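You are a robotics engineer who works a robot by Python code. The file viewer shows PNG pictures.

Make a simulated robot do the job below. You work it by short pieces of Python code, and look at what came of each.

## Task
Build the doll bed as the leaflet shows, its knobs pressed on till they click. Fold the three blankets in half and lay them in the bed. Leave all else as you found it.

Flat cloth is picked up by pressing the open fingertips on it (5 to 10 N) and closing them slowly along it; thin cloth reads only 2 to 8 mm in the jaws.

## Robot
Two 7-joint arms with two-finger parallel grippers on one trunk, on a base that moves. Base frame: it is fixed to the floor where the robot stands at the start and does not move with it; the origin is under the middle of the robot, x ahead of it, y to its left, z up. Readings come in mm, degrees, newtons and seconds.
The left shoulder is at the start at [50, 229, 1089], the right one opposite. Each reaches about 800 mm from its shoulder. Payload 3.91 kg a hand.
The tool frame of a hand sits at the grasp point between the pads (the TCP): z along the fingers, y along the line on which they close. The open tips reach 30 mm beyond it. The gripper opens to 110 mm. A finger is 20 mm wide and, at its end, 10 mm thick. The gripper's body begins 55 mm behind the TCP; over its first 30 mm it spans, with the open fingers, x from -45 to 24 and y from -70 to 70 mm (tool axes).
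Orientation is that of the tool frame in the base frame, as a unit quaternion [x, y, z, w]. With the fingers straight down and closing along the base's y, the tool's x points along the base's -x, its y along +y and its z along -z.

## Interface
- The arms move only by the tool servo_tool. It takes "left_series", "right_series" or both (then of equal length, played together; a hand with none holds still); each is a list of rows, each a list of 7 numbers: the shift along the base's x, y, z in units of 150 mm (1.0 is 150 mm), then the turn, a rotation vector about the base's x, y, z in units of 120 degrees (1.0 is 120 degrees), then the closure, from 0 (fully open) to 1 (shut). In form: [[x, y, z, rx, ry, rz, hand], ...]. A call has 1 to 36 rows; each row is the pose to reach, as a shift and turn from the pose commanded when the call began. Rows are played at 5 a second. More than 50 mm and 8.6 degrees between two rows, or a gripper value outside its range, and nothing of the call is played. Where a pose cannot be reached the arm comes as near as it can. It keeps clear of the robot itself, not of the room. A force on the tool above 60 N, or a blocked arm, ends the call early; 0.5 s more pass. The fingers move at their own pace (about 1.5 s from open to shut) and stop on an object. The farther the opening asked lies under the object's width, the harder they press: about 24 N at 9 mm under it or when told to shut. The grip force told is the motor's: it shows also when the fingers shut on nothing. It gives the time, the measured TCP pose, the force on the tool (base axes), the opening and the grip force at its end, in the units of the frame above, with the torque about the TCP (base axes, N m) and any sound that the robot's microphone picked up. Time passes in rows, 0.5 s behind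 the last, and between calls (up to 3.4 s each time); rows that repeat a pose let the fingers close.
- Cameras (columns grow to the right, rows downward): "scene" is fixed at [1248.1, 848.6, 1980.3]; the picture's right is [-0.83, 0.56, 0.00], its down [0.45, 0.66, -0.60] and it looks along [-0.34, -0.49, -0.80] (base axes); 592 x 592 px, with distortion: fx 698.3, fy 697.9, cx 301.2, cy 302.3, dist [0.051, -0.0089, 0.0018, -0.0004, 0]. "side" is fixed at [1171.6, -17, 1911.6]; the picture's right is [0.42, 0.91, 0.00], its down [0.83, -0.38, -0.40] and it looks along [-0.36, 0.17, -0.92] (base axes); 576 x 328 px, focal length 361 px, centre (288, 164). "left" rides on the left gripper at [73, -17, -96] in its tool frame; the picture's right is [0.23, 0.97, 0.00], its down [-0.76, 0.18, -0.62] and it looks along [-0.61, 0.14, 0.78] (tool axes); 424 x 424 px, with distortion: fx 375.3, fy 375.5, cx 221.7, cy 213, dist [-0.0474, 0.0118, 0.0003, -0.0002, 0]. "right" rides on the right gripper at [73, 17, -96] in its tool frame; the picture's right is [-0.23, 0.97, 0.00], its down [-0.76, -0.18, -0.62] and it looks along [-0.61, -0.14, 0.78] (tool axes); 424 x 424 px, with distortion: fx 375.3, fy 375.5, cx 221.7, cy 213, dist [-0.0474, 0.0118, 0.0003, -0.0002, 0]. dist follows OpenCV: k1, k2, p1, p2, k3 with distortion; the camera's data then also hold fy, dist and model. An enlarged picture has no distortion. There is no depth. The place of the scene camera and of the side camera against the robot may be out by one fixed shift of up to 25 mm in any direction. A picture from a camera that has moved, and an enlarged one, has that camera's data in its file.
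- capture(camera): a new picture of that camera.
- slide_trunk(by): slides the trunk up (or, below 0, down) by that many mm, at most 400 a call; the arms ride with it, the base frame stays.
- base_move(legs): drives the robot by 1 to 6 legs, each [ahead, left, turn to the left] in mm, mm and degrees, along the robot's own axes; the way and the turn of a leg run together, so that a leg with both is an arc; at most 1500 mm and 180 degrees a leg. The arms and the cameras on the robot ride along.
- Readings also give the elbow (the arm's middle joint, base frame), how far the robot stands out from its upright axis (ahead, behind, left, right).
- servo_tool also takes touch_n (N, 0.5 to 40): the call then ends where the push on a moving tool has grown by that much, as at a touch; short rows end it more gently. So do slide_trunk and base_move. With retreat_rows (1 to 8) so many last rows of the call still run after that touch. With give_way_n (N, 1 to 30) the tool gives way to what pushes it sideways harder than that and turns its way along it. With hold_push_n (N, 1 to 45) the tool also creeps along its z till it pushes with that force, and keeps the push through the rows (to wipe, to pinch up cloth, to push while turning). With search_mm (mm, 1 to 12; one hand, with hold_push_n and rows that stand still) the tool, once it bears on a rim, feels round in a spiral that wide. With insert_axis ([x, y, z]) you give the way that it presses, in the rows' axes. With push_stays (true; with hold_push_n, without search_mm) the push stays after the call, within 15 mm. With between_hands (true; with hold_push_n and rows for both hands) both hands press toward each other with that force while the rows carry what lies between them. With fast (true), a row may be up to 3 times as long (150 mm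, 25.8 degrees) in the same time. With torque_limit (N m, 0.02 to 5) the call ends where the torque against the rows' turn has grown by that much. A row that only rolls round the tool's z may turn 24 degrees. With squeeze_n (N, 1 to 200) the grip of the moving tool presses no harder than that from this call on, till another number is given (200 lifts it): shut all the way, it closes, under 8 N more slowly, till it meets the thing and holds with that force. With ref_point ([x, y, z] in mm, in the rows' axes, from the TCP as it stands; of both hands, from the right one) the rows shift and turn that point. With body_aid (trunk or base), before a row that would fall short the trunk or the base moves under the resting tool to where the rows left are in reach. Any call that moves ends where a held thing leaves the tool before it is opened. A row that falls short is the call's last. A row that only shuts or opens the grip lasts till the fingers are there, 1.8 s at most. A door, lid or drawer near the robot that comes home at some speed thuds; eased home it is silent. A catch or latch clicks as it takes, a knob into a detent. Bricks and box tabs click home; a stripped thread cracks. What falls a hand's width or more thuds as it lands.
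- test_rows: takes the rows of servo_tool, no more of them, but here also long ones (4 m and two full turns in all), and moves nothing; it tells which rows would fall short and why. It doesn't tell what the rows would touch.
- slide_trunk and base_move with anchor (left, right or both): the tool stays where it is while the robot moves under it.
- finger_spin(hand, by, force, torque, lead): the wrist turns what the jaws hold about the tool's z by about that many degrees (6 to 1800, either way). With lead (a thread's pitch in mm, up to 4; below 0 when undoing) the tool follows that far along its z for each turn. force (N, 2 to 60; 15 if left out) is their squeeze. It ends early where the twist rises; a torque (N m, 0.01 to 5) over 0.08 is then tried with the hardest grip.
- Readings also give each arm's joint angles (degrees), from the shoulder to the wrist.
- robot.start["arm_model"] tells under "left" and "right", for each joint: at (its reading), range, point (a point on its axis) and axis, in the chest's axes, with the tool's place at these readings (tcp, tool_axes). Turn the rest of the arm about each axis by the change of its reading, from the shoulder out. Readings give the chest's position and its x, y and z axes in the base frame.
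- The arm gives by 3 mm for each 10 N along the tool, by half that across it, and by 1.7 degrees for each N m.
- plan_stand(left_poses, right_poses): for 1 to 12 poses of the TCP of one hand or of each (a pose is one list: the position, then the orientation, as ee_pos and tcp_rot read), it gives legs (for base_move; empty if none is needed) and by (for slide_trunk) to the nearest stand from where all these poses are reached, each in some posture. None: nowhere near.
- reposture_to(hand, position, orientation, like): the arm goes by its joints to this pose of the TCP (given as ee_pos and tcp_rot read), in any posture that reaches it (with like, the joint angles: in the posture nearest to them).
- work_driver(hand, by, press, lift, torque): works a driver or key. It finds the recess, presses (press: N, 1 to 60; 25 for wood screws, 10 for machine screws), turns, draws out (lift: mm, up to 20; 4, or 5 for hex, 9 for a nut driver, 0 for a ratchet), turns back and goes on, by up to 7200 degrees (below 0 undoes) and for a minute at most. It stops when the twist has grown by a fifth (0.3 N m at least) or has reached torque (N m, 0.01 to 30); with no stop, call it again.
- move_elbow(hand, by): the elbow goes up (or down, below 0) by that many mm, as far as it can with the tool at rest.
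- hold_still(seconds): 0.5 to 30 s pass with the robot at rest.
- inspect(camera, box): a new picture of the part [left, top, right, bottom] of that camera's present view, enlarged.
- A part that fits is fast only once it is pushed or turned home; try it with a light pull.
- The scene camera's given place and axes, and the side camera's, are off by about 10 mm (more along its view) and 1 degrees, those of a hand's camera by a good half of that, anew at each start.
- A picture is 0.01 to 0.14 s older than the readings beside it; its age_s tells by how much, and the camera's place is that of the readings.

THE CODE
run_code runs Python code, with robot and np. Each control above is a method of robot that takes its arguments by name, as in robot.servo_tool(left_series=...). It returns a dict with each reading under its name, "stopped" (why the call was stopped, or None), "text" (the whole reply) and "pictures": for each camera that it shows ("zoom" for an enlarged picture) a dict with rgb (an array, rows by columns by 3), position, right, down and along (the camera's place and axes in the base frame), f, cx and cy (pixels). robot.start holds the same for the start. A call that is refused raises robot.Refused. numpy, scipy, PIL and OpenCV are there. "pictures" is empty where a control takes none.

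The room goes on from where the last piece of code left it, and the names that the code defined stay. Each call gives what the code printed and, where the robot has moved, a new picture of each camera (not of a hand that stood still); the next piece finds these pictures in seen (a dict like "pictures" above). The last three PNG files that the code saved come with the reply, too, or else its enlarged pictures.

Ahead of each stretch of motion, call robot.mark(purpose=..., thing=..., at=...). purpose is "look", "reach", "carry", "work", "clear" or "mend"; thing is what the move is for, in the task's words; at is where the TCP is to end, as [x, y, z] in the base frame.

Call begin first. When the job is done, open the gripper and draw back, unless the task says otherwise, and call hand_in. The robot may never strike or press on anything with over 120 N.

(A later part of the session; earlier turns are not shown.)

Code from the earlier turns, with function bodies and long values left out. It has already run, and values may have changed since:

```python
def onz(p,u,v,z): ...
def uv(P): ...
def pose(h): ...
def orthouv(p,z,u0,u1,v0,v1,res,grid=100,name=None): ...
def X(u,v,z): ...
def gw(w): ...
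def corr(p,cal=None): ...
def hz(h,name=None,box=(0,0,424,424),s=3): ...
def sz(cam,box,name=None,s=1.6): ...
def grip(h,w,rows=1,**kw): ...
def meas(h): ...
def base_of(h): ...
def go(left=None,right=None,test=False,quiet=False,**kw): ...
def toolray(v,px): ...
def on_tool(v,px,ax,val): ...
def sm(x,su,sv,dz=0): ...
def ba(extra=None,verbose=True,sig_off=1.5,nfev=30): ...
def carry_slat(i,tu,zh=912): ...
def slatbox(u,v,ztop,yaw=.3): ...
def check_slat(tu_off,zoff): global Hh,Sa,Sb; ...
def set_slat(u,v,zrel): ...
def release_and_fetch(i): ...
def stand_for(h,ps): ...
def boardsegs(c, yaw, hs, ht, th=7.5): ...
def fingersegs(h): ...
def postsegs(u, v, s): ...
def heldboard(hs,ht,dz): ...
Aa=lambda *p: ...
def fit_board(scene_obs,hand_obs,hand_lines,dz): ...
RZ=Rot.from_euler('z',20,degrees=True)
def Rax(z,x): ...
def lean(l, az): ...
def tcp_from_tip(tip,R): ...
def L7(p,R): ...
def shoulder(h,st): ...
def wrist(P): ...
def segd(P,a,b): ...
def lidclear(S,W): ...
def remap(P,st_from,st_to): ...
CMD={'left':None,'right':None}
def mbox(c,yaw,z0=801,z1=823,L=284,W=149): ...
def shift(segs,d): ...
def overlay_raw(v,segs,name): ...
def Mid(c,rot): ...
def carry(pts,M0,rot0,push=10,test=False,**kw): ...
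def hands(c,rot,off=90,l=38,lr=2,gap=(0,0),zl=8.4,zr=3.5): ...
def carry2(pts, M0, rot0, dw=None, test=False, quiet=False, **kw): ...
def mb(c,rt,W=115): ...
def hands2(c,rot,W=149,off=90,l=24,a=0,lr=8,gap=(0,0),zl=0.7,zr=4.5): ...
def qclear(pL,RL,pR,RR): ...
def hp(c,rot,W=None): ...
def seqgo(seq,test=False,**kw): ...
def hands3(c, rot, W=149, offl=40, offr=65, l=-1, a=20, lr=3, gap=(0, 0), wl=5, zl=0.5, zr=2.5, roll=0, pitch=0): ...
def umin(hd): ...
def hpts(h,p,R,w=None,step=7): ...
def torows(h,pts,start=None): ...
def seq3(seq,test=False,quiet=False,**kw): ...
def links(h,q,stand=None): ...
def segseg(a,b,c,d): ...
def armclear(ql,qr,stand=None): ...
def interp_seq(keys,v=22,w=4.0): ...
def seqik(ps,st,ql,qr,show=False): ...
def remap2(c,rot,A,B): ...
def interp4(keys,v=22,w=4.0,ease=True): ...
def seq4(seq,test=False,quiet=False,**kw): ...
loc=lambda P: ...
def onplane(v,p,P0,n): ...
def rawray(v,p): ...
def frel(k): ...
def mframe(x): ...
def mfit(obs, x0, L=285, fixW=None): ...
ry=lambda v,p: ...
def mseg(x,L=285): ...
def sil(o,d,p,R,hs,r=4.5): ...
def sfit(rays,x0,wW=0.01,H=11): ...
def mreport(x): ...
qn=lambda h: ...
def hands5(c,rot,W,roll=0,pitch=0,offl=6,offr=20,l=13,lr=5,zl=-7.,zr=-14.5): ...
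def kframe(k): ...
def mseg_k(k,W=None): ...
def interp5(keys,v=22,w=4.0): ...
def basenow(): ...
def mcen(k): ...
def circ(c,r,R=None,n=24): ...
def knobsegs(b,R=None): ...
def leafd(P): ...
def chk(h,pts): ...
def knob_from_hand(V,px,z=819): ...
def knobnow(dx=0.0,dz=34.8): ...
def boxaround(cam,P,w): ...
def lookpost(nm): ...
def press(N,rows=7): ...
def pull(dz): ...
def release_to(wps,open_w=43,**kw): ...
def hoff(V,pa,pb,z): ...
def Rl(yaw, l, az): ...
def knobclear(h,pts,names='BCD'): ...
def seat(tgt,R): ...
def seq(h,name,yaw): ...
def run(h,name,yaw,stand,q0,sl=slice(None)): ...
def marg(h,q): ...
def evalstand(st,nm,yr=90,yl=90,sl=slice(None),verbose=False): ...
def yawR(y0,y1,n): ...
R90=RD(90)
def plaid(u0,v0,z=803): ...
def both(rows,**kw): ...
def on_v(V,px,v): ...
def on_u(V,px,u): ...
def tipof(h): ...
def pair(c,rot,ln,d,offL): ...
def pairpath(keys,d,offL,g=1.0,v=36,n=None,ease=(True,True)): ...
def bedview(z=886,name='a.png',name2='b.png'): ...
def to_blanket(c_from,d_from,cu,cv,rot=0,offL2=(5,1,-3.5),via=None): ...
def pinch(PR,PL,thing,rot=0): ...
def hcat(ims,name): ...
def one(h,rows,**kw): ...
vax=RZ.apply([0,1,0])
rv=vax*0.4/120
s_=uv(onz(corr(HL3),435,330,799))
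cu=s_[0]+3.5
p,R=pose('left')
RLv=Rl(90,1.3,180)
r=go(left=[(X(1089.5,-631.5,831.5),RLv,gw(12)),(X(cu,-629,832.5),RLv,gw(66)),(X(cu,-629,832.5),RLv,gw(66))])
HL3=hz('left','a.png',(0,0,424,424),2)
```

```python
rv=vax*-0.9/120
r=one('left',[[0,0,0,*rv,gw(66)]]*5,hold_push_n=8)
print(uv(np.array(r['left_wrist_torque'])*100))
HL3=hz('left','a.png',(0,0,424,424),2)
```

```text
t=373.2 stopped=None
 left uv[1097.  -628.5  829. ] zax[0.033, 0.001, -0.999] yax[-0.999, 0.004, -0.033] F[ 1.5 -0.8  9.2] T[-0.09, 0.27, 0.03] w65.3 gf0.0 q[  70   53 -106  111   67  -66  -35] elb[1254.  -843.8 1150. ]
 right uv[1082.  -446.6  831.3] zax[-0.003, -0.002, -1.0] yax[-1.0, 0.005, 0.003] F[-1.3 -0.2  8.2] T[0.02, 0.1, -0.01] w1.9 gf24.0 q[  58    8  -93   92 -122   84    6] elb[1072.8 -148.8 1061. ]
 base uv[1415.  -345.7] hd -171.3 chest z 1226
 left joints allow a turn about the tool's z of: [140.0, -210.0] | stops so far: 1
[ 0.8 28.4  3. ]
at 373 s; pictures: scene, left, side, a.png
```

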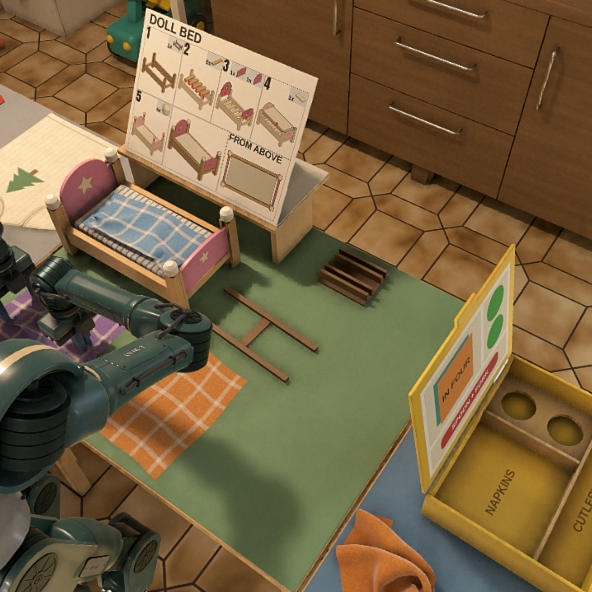

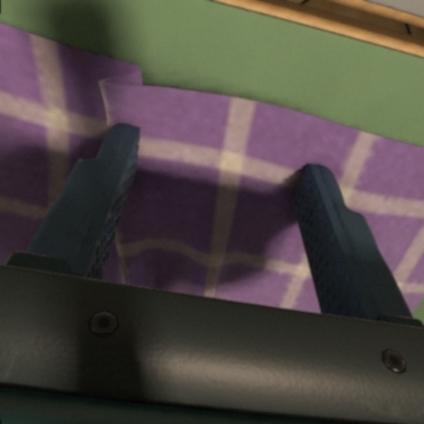

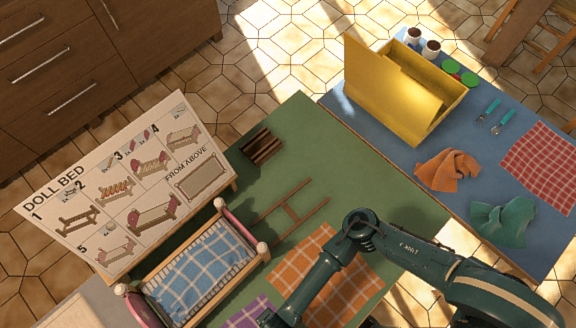

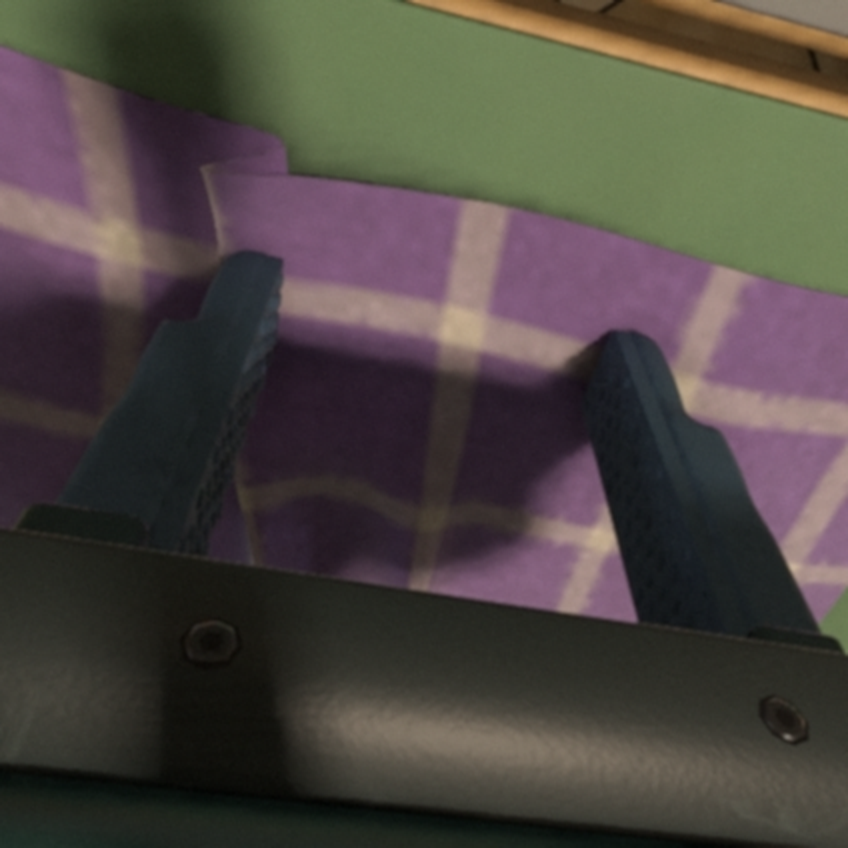

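```python
rv=vax*1.1/120
r=one('left',[[0,0,0,*rv,gw(66)]]*2,hold_push_n=8.5)
tv=uv(np.array(r['left_wrist_torque'])*100)[1];print(tv)
if abs(tv)<20:
    r=one('left',[[0,0,0,0,0,0,gw(w)] for w in(60,54,48,42,36)],hold_push_n=8.5)
HL3=hz('left','a.png',(0,0,424,424),2)
```

```text
t=373.9 stopped=None
 left uv[1097.4 -628.3  828.5] zax[0.021, -0.002, -1.0] yax[-1.0, 0.001, -0.021] F[ 1.8 -1.9  7.3] T[-0.07, 0.02, 0.05] w65.3 gf0.0 q[  70   53 -106  111   66  -66  -34] elb[1254.9 -844.1 1150.1]
 right uv[1082.  -446.6  831.3] zax[-0.003, 0.0, -1.0] yax[-1.0, 0.005, 0.003] F[-0.9  0.3  8.4] T[0.03, 0.09, -0.01] w1.9 gf24.3 q[  58    8  -93   92 -122   84    6] elb[1072.6 -148.9 1059.9]
 base uv[1415.  -345.7] hd -171.3 chest z 1226
 left joints allow a turn about the tool's z of: [140.0, -210.0] | stops so far: 1
4.273526244851498
t=376.5 stopped=None
 left uv[1094.8 -628.1  828.1] zax[0.009, -0.003, -1.0] yax[-1.0, 0.004, -0.01] F[-2.  -1.1 10.7] T[-0.14, 0.16, 0.02] w36.2 gf2.6 q[  69   53 -106  111   65  -66  -33] elb[1254.  -843.7 1149.1]
 right uv[1082.  -446.6  831.3] zax[-0.003, 0.0, -1.0] yax[-1.0, 0.005, 0.003] F[-1.3  0.   7.6] T[0.02, 0.09, -0.01] w1.9 gf24.2 q[  58    8  -93   92 -122   84    6] elb[1072.8 -149.  1060.9]
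 base uv[1415.  -345.7] hd -171.3 chest z 1226
 left joints allow a turn about the tool's z of: [140.0, -210.0] | stops so far: 1
at 377 s; pictures: scene, left, side, a.png
```

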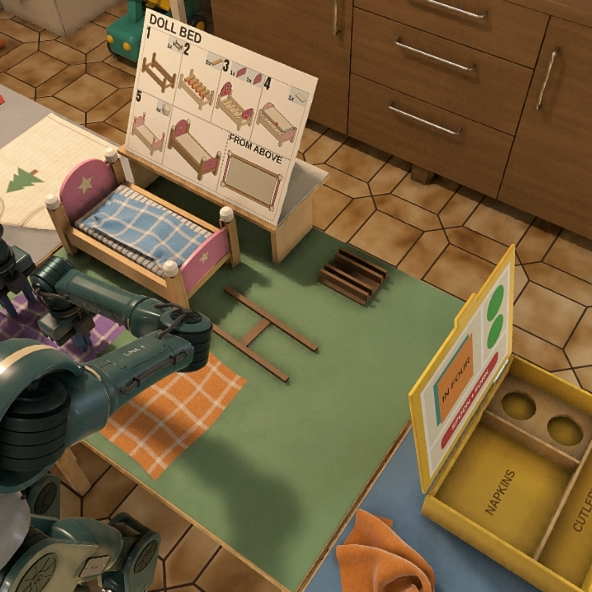

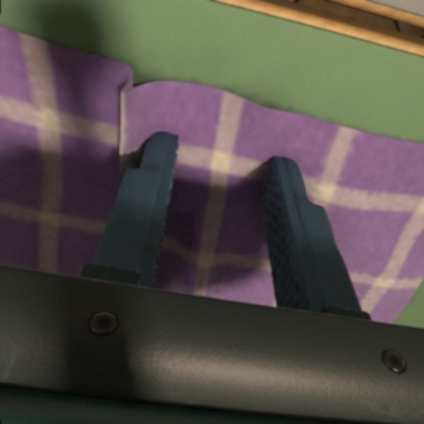

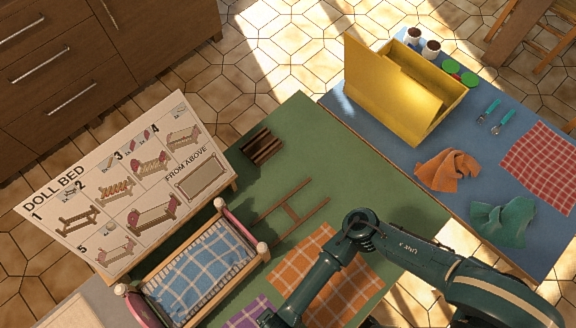

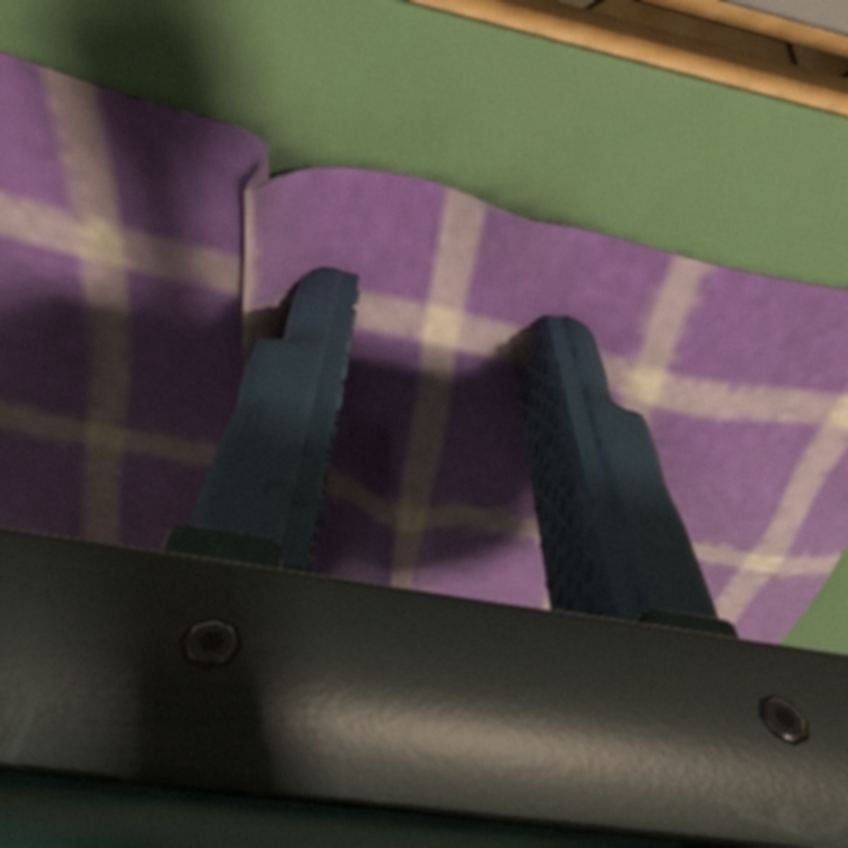

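```python
p,R=pose('left');CMD['left']=(p-np.array([0,0,5.0]),R)
pr,Rr=pose('right');CMD['right']=(pr-np.array([0,0,4.0]),Rr)
RLv=Rl(90,1.2,180)
robot.mark(purpose='mend',thing='purple blanket',at=[float(x) for x in X(1095,-618,833)])
Ls=[(X(1095,-628,833),RLv,gw(36)),(X(1095,-623,834),RLv,gw(54)),(X(1095,-618,834),RLv,gw(54)),(X(1095,-618,834),RLv,gw(54))]
Rs=[(pr+[0,0,z],R90,1.0) for z in(1,9,20,26)]
r=go(left=Ls,right=Rs)
HL3=hz('left','a.png',(0,0,424,424),2)
orthouv(corr(HL3),799,960,1220,-690,-520,0.3,grid=25,name='b.png')
V=sz('scene',(0,260,150,410),'c.png',1.6)
```

```text
t=377.8 stopped=None
 left uv[1097.5 -618.8  835.1] zax[0.037, 0.004, -0.999] yax[-0.999, 0.002, -0.037] F[ 0.2 -0.5  0. ] T[0.05, 0.03, 0.01] w54.2 gf0.2 q[  70   52 -105  112   67  -68  -33] elb[1249.7 -841.1 1149.9]
 right uv[1082.  -446.   857.4] zax[0.01, -0.003, -1.0] yax[-1.0, -0.004, -0.009] F[ 0.1 -0.  -0.1] T[0.0, 0.02, -0.01] w1.9 gf23.6 q[  60    8  -91   95 -120   87    6] elb[1065.2 -146.1 1071. ]
 base uv[1415.  -345.7] hd -171.3 chest z 1226
 left joints allow a turn about the tool's z of: [140.0, -210.0] | right joints allow a turn about the tool's z of: [190.0, -180.0] | stops so far: 1
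at 378 s; pictures: scene, right, left, side, a.png, b.png, c.png
```

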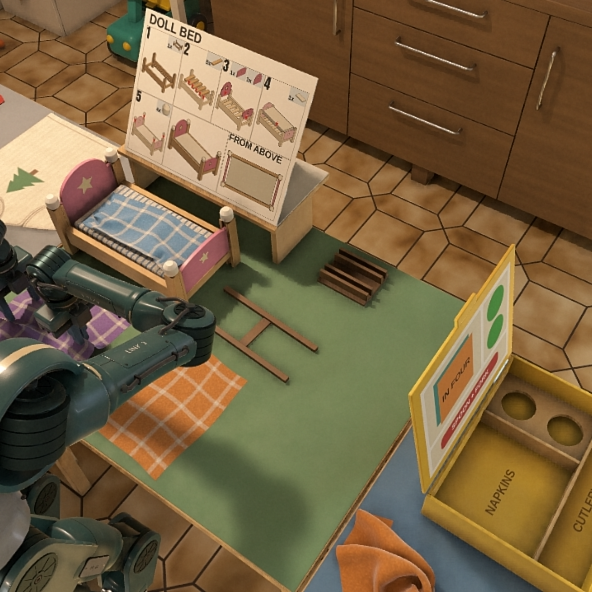

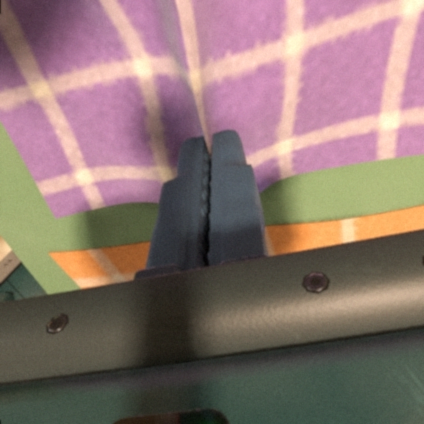

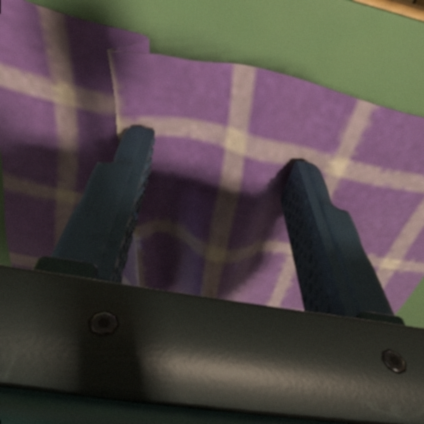

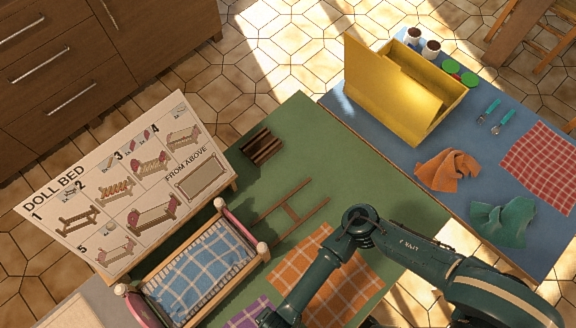

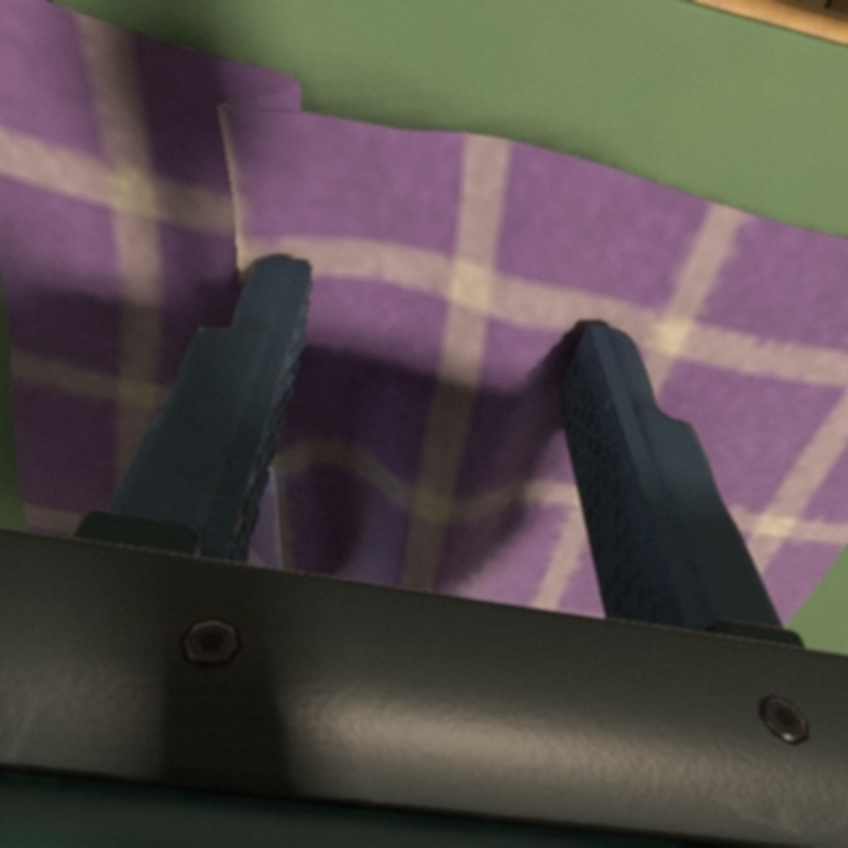

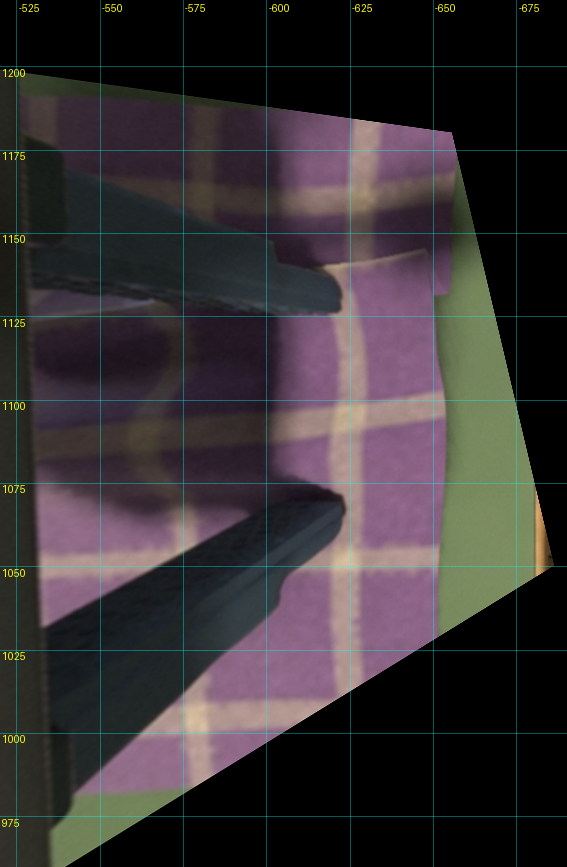

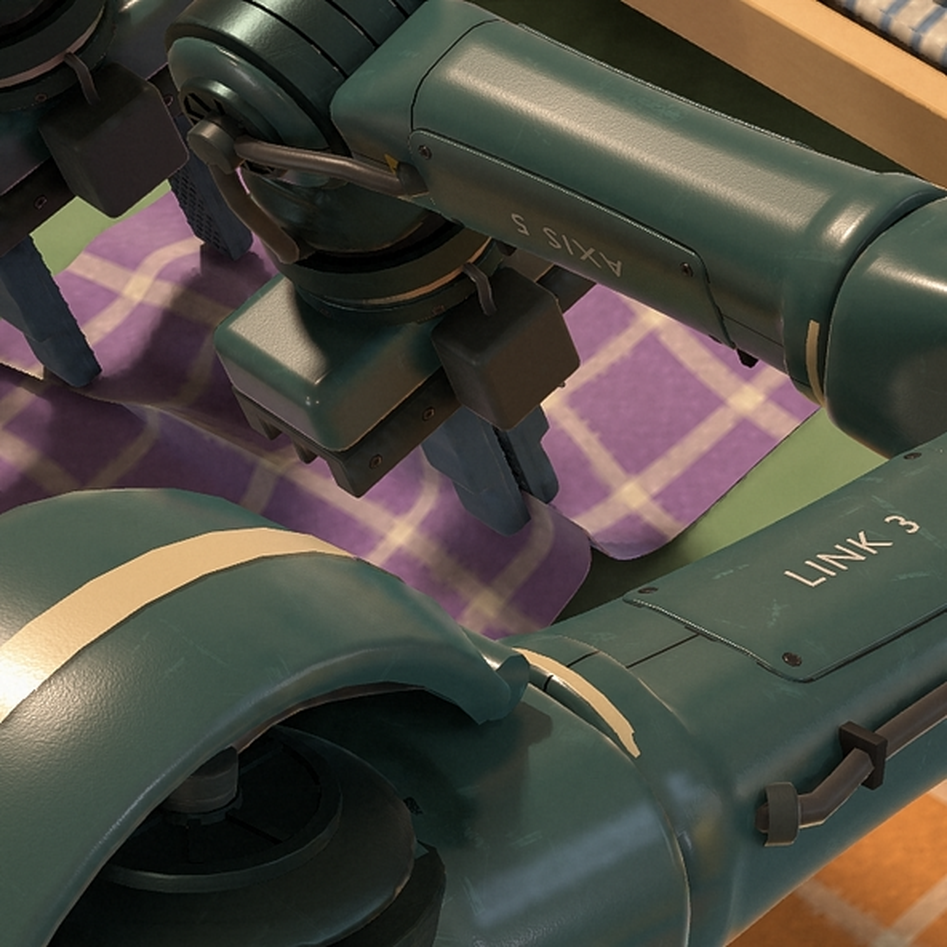

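```python
CMD['left']=None
r=go(left=[(X(1097,-612,832),RLv,gw(54))],quiet=True)
r=one('left',[[0,0,0,0,0,0,gw(54)]]*3,hold_push_n=7)
tv=uv(np.array(r['left_wrist_torque'])*100)[1];print(tv)
r=one('left',[[0,0,0,0,0,0,gw(w)] for w in(48,42,36,30,24,18)],hold_push_n=7)
HL3=hz('left','a.png',(0,0,424,424),2)
```

```text
t=379.2 stopped=None
 left uv[1097.  -612.1  828.4] zax[0.018, 0.003, -1.0] yax[-1.0, -0.004, -0.018] F[ 2.4 -1.4 10.6] T[0.02, -0.08, 0.04] w54.2 gf0.0 q[  69   51 -105  112   65  -67  -31] elb[1246.6 -837.9 1144.9]
 right uv[1082.4 -445.7  857.9] zax[0.008, -0.004, -1.0] yax[-1.0, -0.004, -0.008] F[ 0.1 -0.5 -0.2] T[0.04, 0.05, 0.0] w1.9 gf23.6 q[  60    8  -91   95 -120   87    6] elb[1065.2 -146.1 1071. ]
 base uv[1415.1 -345.7] hd -171.3 chest z 1226
 left joints allow a turn about the tool's z of: [150.0, -210.0] | stops so far: 1
-8.201581252938604
t=382.2 stopped=stopped in row 6 (left hand): the held thing left the tool; the commanded pose is now the measured one
 left uv[1095.3 -612.   828.2] zax[0.013, -0.001, -1.0] yax[-1.0, -0.006, -0.013] F[-0.3 -0.3  0. ] T[0.05, -0.02, 0.01] w17.3 gf0.0 q[  69   51 -105  112   64  -67  -30] elb[1246.6 -838.1 1144.1]
 right uv[1082.1 -445.9  857.6] zax[0.01, -0.003, -1.0] yax[-1.0, -0.004, -0.009] F[ 0.3 -0.4  0. ] T[0.03, 0.06, -0.01] w1.9 gf23.8 q[  60    8  -91   95 -120   87    6] elb[1065.2 -146.1 1071. ]
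 base uv[1415.1 -345.7] hd -171.3 chest z 1226
 left joints allow a turn about the tool's z of: [150.0, -210.0] | stops so far: 1 | stopped in row 6 (left hand): the held thing left the tool; the commanded pose is now the measured one
at 382 s; pictures: scene, left, side, a.png
```

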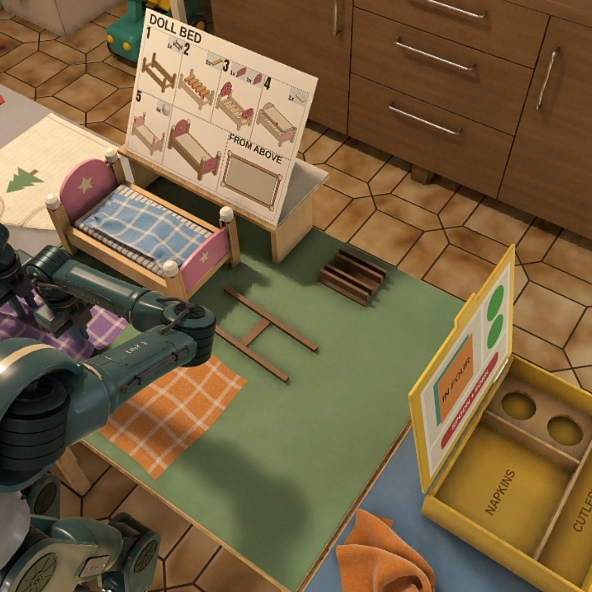

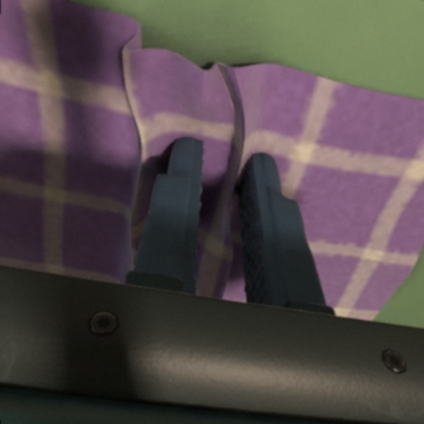

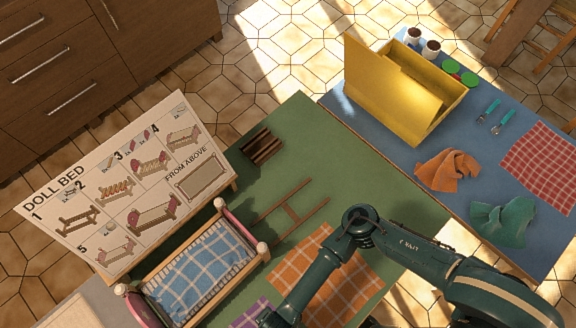

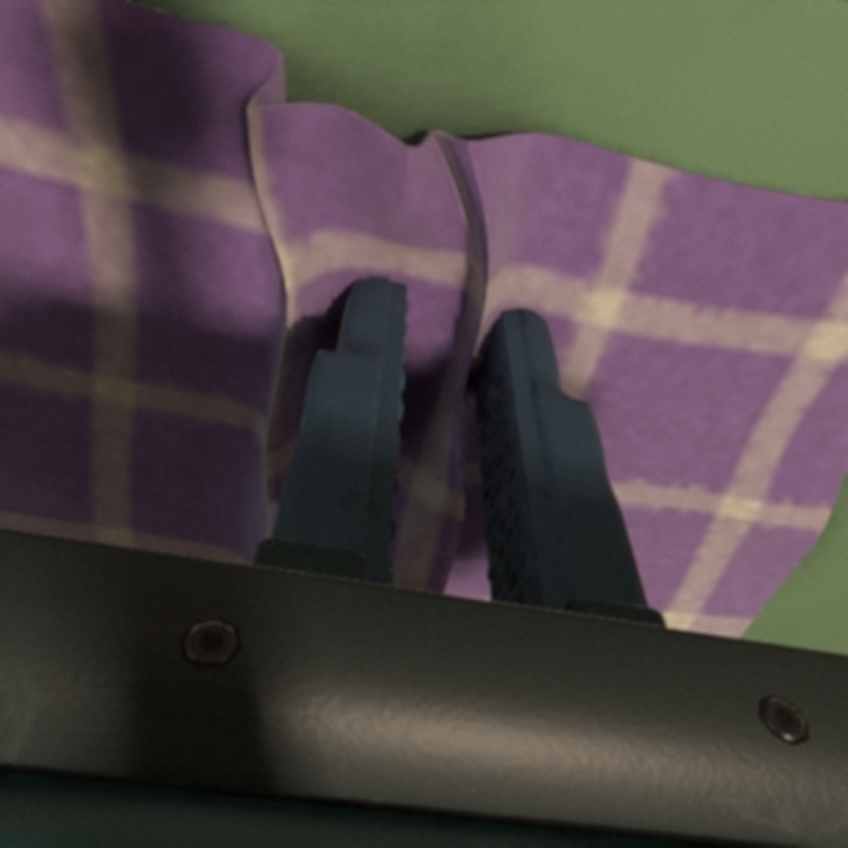

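```python
r=one('left',[[0,0,0,0,0,0,gw(w)] for w in(17.3,0,0)],hold_push_n=4,squeeze_n=21)
HL3=hz('left','a.png',(0,0,424,424),2)
```

```text
t=383.6 stopped=None
 left uv[1093.4 -612.   828.1] zax[0.009, 0.004, -1.0] yax[-1.0, -0.006, -0.009] F[-1.9 -0.7  3.9] T[0.03, 0.05, 0.0] w1.9 gf23.7 q[  69   51 -105  112   65  -67  -31] elb[1246.6 -838.1 1144.1]
 right uv[1082.1 -445.8  857.4] zax[0.01, -0.003, -1.0] yax[-1.0, -0.004, -0.009] F[ 0.2 -0.5 -0.1] T[0.04, 0.04, 0.0] w1.9 gf24.3 q[  60    8  -91   95 -120   87    6] elb[1065.2 -146.1 1071. ]
 base uv[1415.  -345.7] hd -171.3 chest z 1226
 left joints allow a turn about the tool's z of: [150.0, -210.0] | stops so far: 1
at 384 s; pictures: scene, left, side, a.png
```

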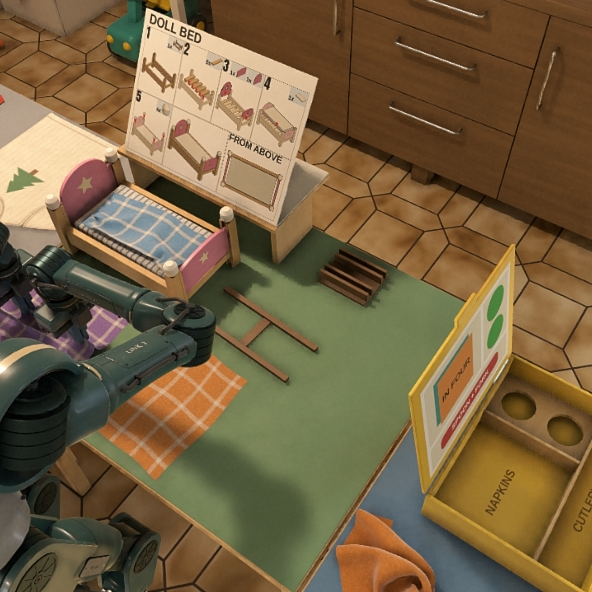

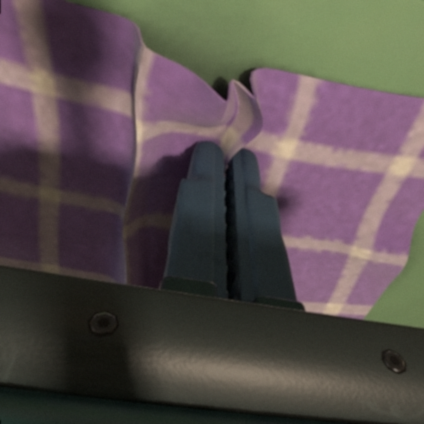

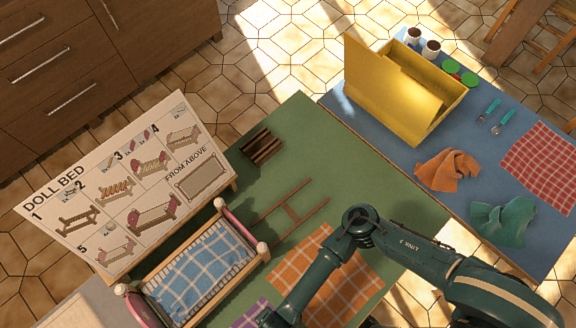

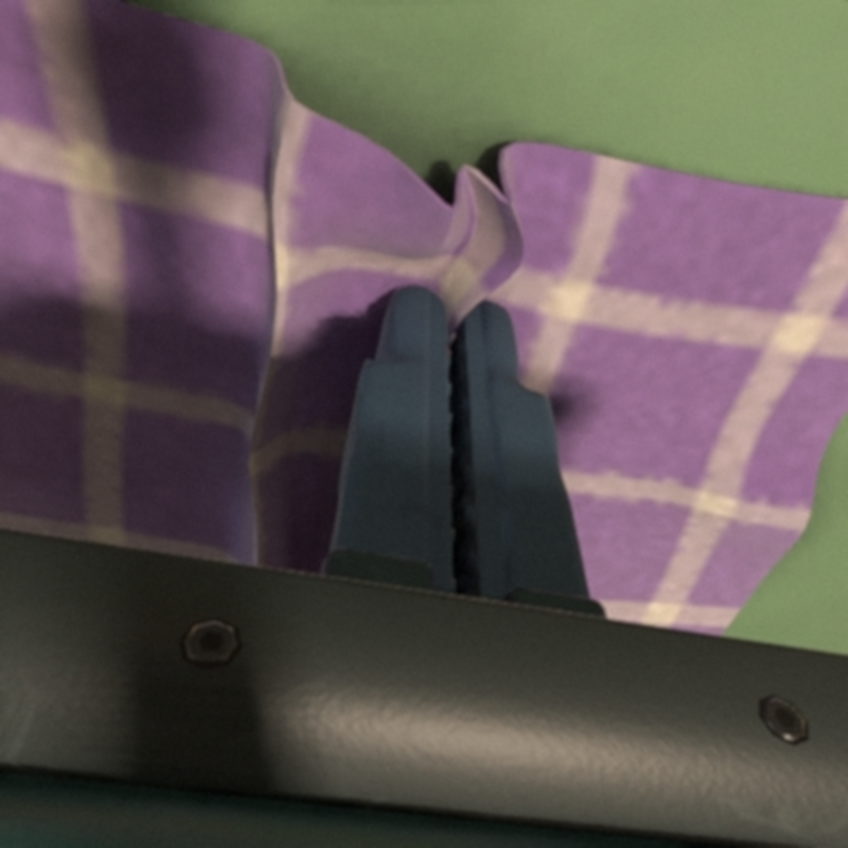

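```python
pl,Rl_=pose('left');CMD['left']=(pl-np.array([0,0,2.0]),Rl_);CMD['right']=None
tr_,tl_=tipof('right'),tipof('left');print(tr_,tl_)
offL=np.array([8.,0,-3.0]);dP=166.5;VH=-495
c0=np.array([1083.5,-529,828])
keys=[(*c0,0,0),(1083,-528,900,0,0),(1058,-518,990,0,3),(980,VH-3,1040,0,9),(860,VH,1046,0,13),(775,VH,1035,0,15),(752,VH,1009,0,15)]
L1,R1,Q=pairpath(keys,(dP,dP),offL,v=34)
# fade the left hand's reading offset to the one for the bed; first row: left catches up with the right
N=len(L1)
L1=[(p_-RZ.apply([4.0*min(1,i/(N*.7)),0,0]),R_,g) for i,(p_,R_,g) in enumerate(L1)]
L1=[(pl+[0,0,14],R90,1.0)]+L1;R1=[(pose('right')[0],R90,1.0)]+R1
print(np.round(Q),knobclear('left',L1,'ABCD'),knobclear('right',R1,'ABCD'))
t=go(left=L1,right=R1,test=True)
if 'every row' in t['text']:
    robot.mark(purpose='carry',thing='purple blanket',at=[float(x) for x in R1[-1][0]])
    r=go(left=L1,right=R1)
    V=sz('scene',(30,90,270,330),'a.png',1.8)
    HL3=hz('left','b.png',(0,0,424,424),2)
    V2=sz('side',(100,180,320,328),'c.png',1.8)
```

```text
[1082.4 -445.9  827.4] [1093.7 -611.9  798.1]
[[1083. -529.  843.    0.    0.]
 [1083. -529.  875.    0.    0.]
 [1083. -528.  908.    0.    0.]
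 [1077. -525.  940.    0.    1.]
 [1067. -521.  971.    0.    2.]
 [1051. -516.  999.    0.    4.]
 [1028. -508. 1020.    0.    6.]
 [1000. -501. 1035.    0.    8.]
 [ 968. -497. 1041.    0.   10.]
 [ 935. -496. 1044.    0.   11.]
 [ 902. -495. 1045.    0.   12.]
 [ 870. -495. 1046.    0.   13.]
 [ 837. -495. 1045.    0.   14.]
 [ 804. -495. 1042.    0.   15.]
 [ 773. -495. 1034.    0.   15.]
 [ 757. -495. 1017.    0.   15.]
 [ 752. -495. 1009.    0.   15.]] 68.9 65.2
18 every row is in reach
t=387.7 stopped=None
 left uv[ 765.9 -578.2 1035.6] zax[-0.257, -0.004, -0.966] yax[-0.966, -0.004, 0.257] F[-0.1 -0.5  0.1] T[0.06, 0.0, 0.01] w1.9 gf24.1 q[ 88  10 -87  38  81 -77 -69] elb[1103.4 -661.1 1218. ]
 right uv[ 759.8 -411.6 1037.6] zax[-0.258, -0.002, -0.966] yax[-0.966, -0.002, 0.258] F[ 0.4 -0.   0.1] T[0.0, 0.03, 0.01] w1.9 gf24.2 q[  88   -4  -84   33 -107   81  -45] elb[1036.3 -214.4 1215. ]
 base uv[1415.  -345.7] hd -171.3 chest z 1226
 left joints allow a turn about the tool's z of: [100.0, -240.0] | right joints allow a turn about the tool's z of: [220.0, -120.0] | stops so far: 1
at 388 s; pictures: scene, right, left, side, a.png, b.png, c.png
```

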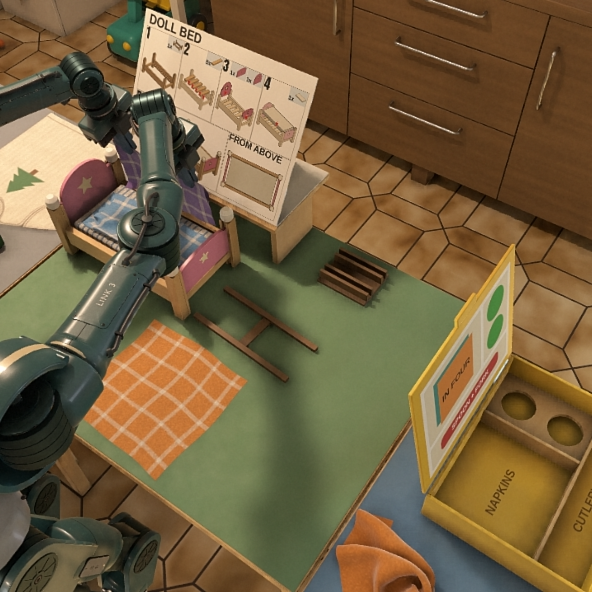

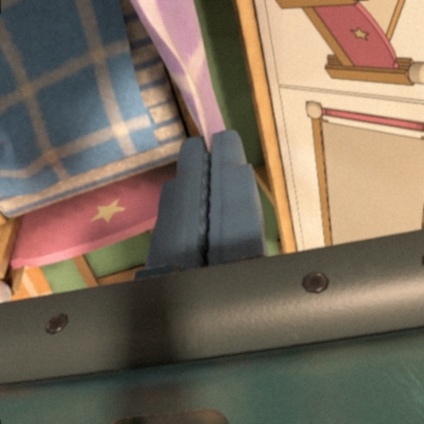

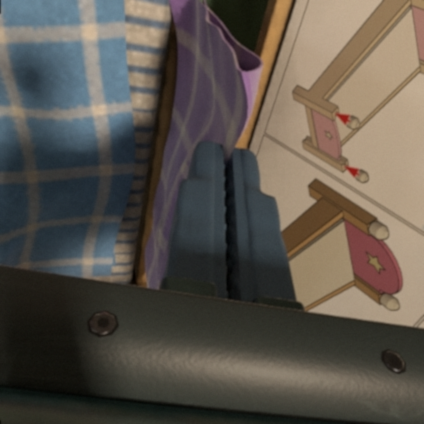

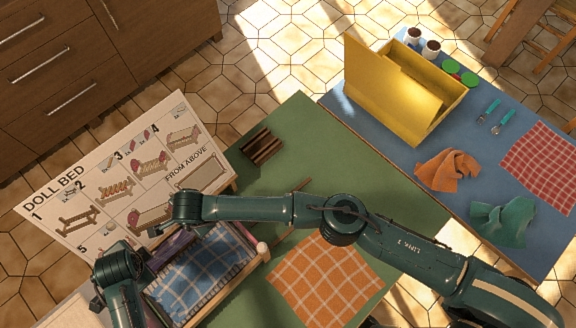

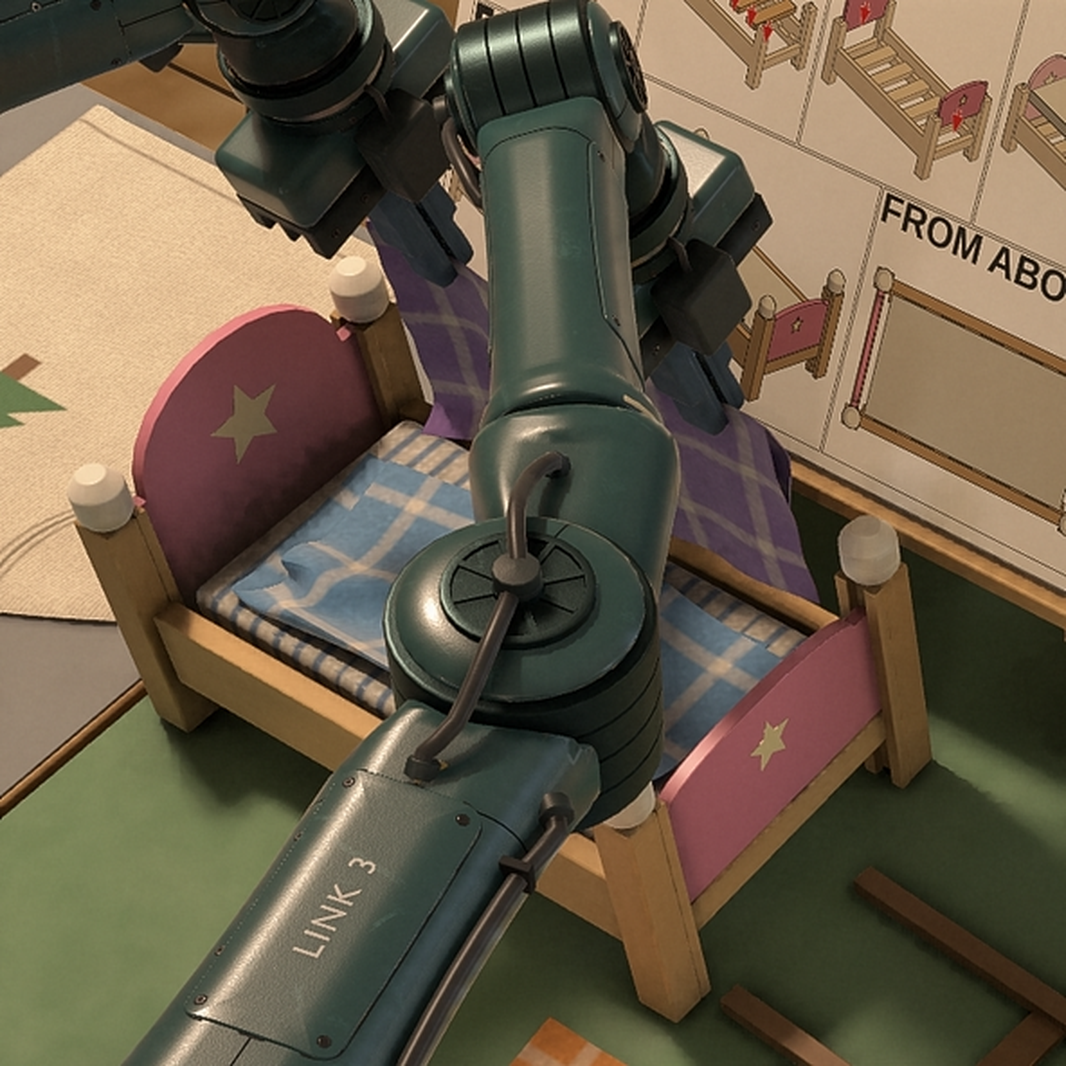

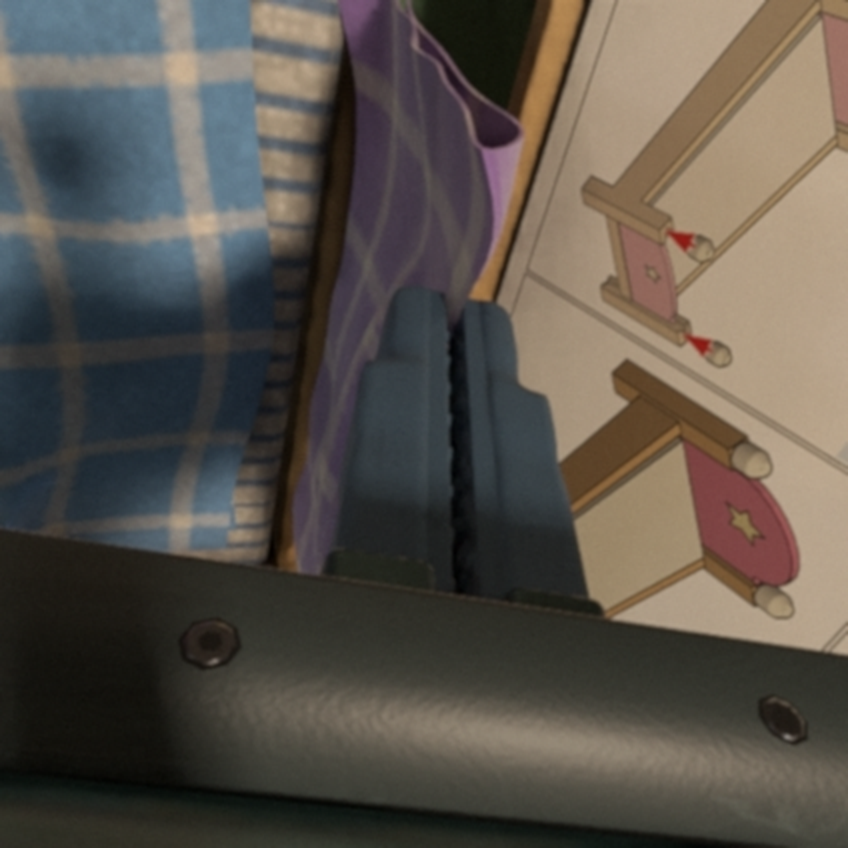

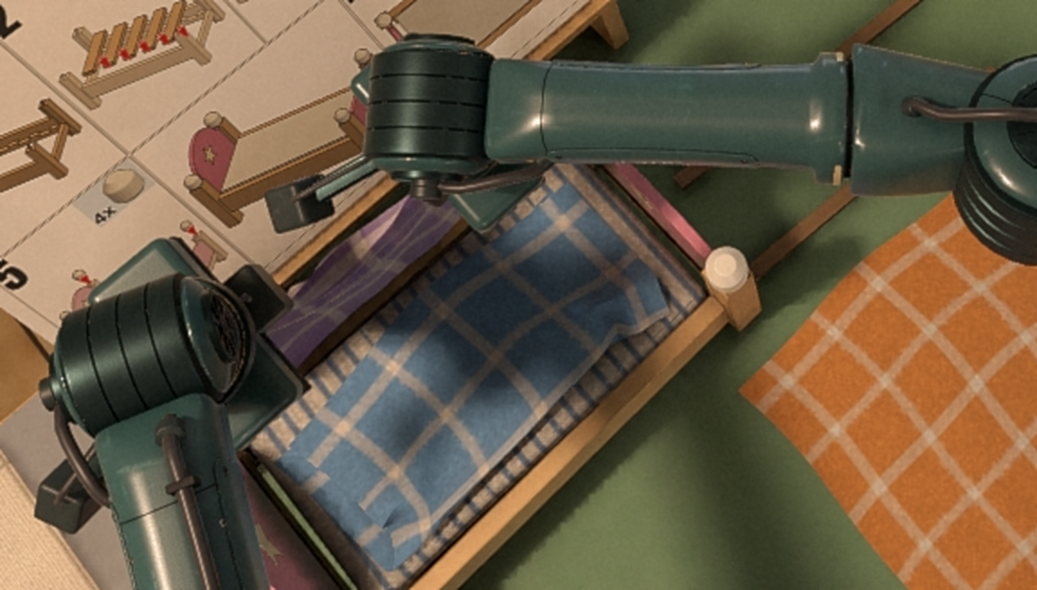

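```python
for px in[(425,432),(470,440),(818,603),(790,592),(675,535)]: print(px,[on_u(V,px,u) for u in(745,755)])
for px in[(300,368),(405,275),(470,230)]: print(px,[on_u(V2,px,u) for u in(745,755)])
Va=sz('scene',(100,125,170,205),'a.png',1.5)
HR=hz('right','b.png',(0,0,424,424),2)
HL=hz('left','c.png',(120,0,330,210),2)
```

```text
(425, 432) [array([ 745. , -638.7,  865.9]), array([ 755. , -624.6,  881.4])]
(470, 440) [array([ 745. , -603.7,  879.2]), array([ 755. , -590.1,  894.5])]
(818, 603) [array([ 745. , -374.8,  897.2]), array([ 755. , -364.4,  912.3])]
(790, 592) [array([ 745. , -392.4,  894.3]), array([ 755. , -381.8,  909.4])]
(675, 535) [array([ 745. , -465.2,  890.9]), array([ 755. , -453.6,  906.1])]
(300, 368) [array([ 745. , -584.1,  879.3]), array([ 755. , -579.5,  908.7])]
(405, 275) [array([ 745. , -494.4,  879.8]), array([ 755. , -492.4,  909.2])]
(470, 230) [array([ 745. , -442.5,  859. ]), array([ 755., -442.,  889.])]
at 388 s; pictures: a.png, b.png, c.png
```

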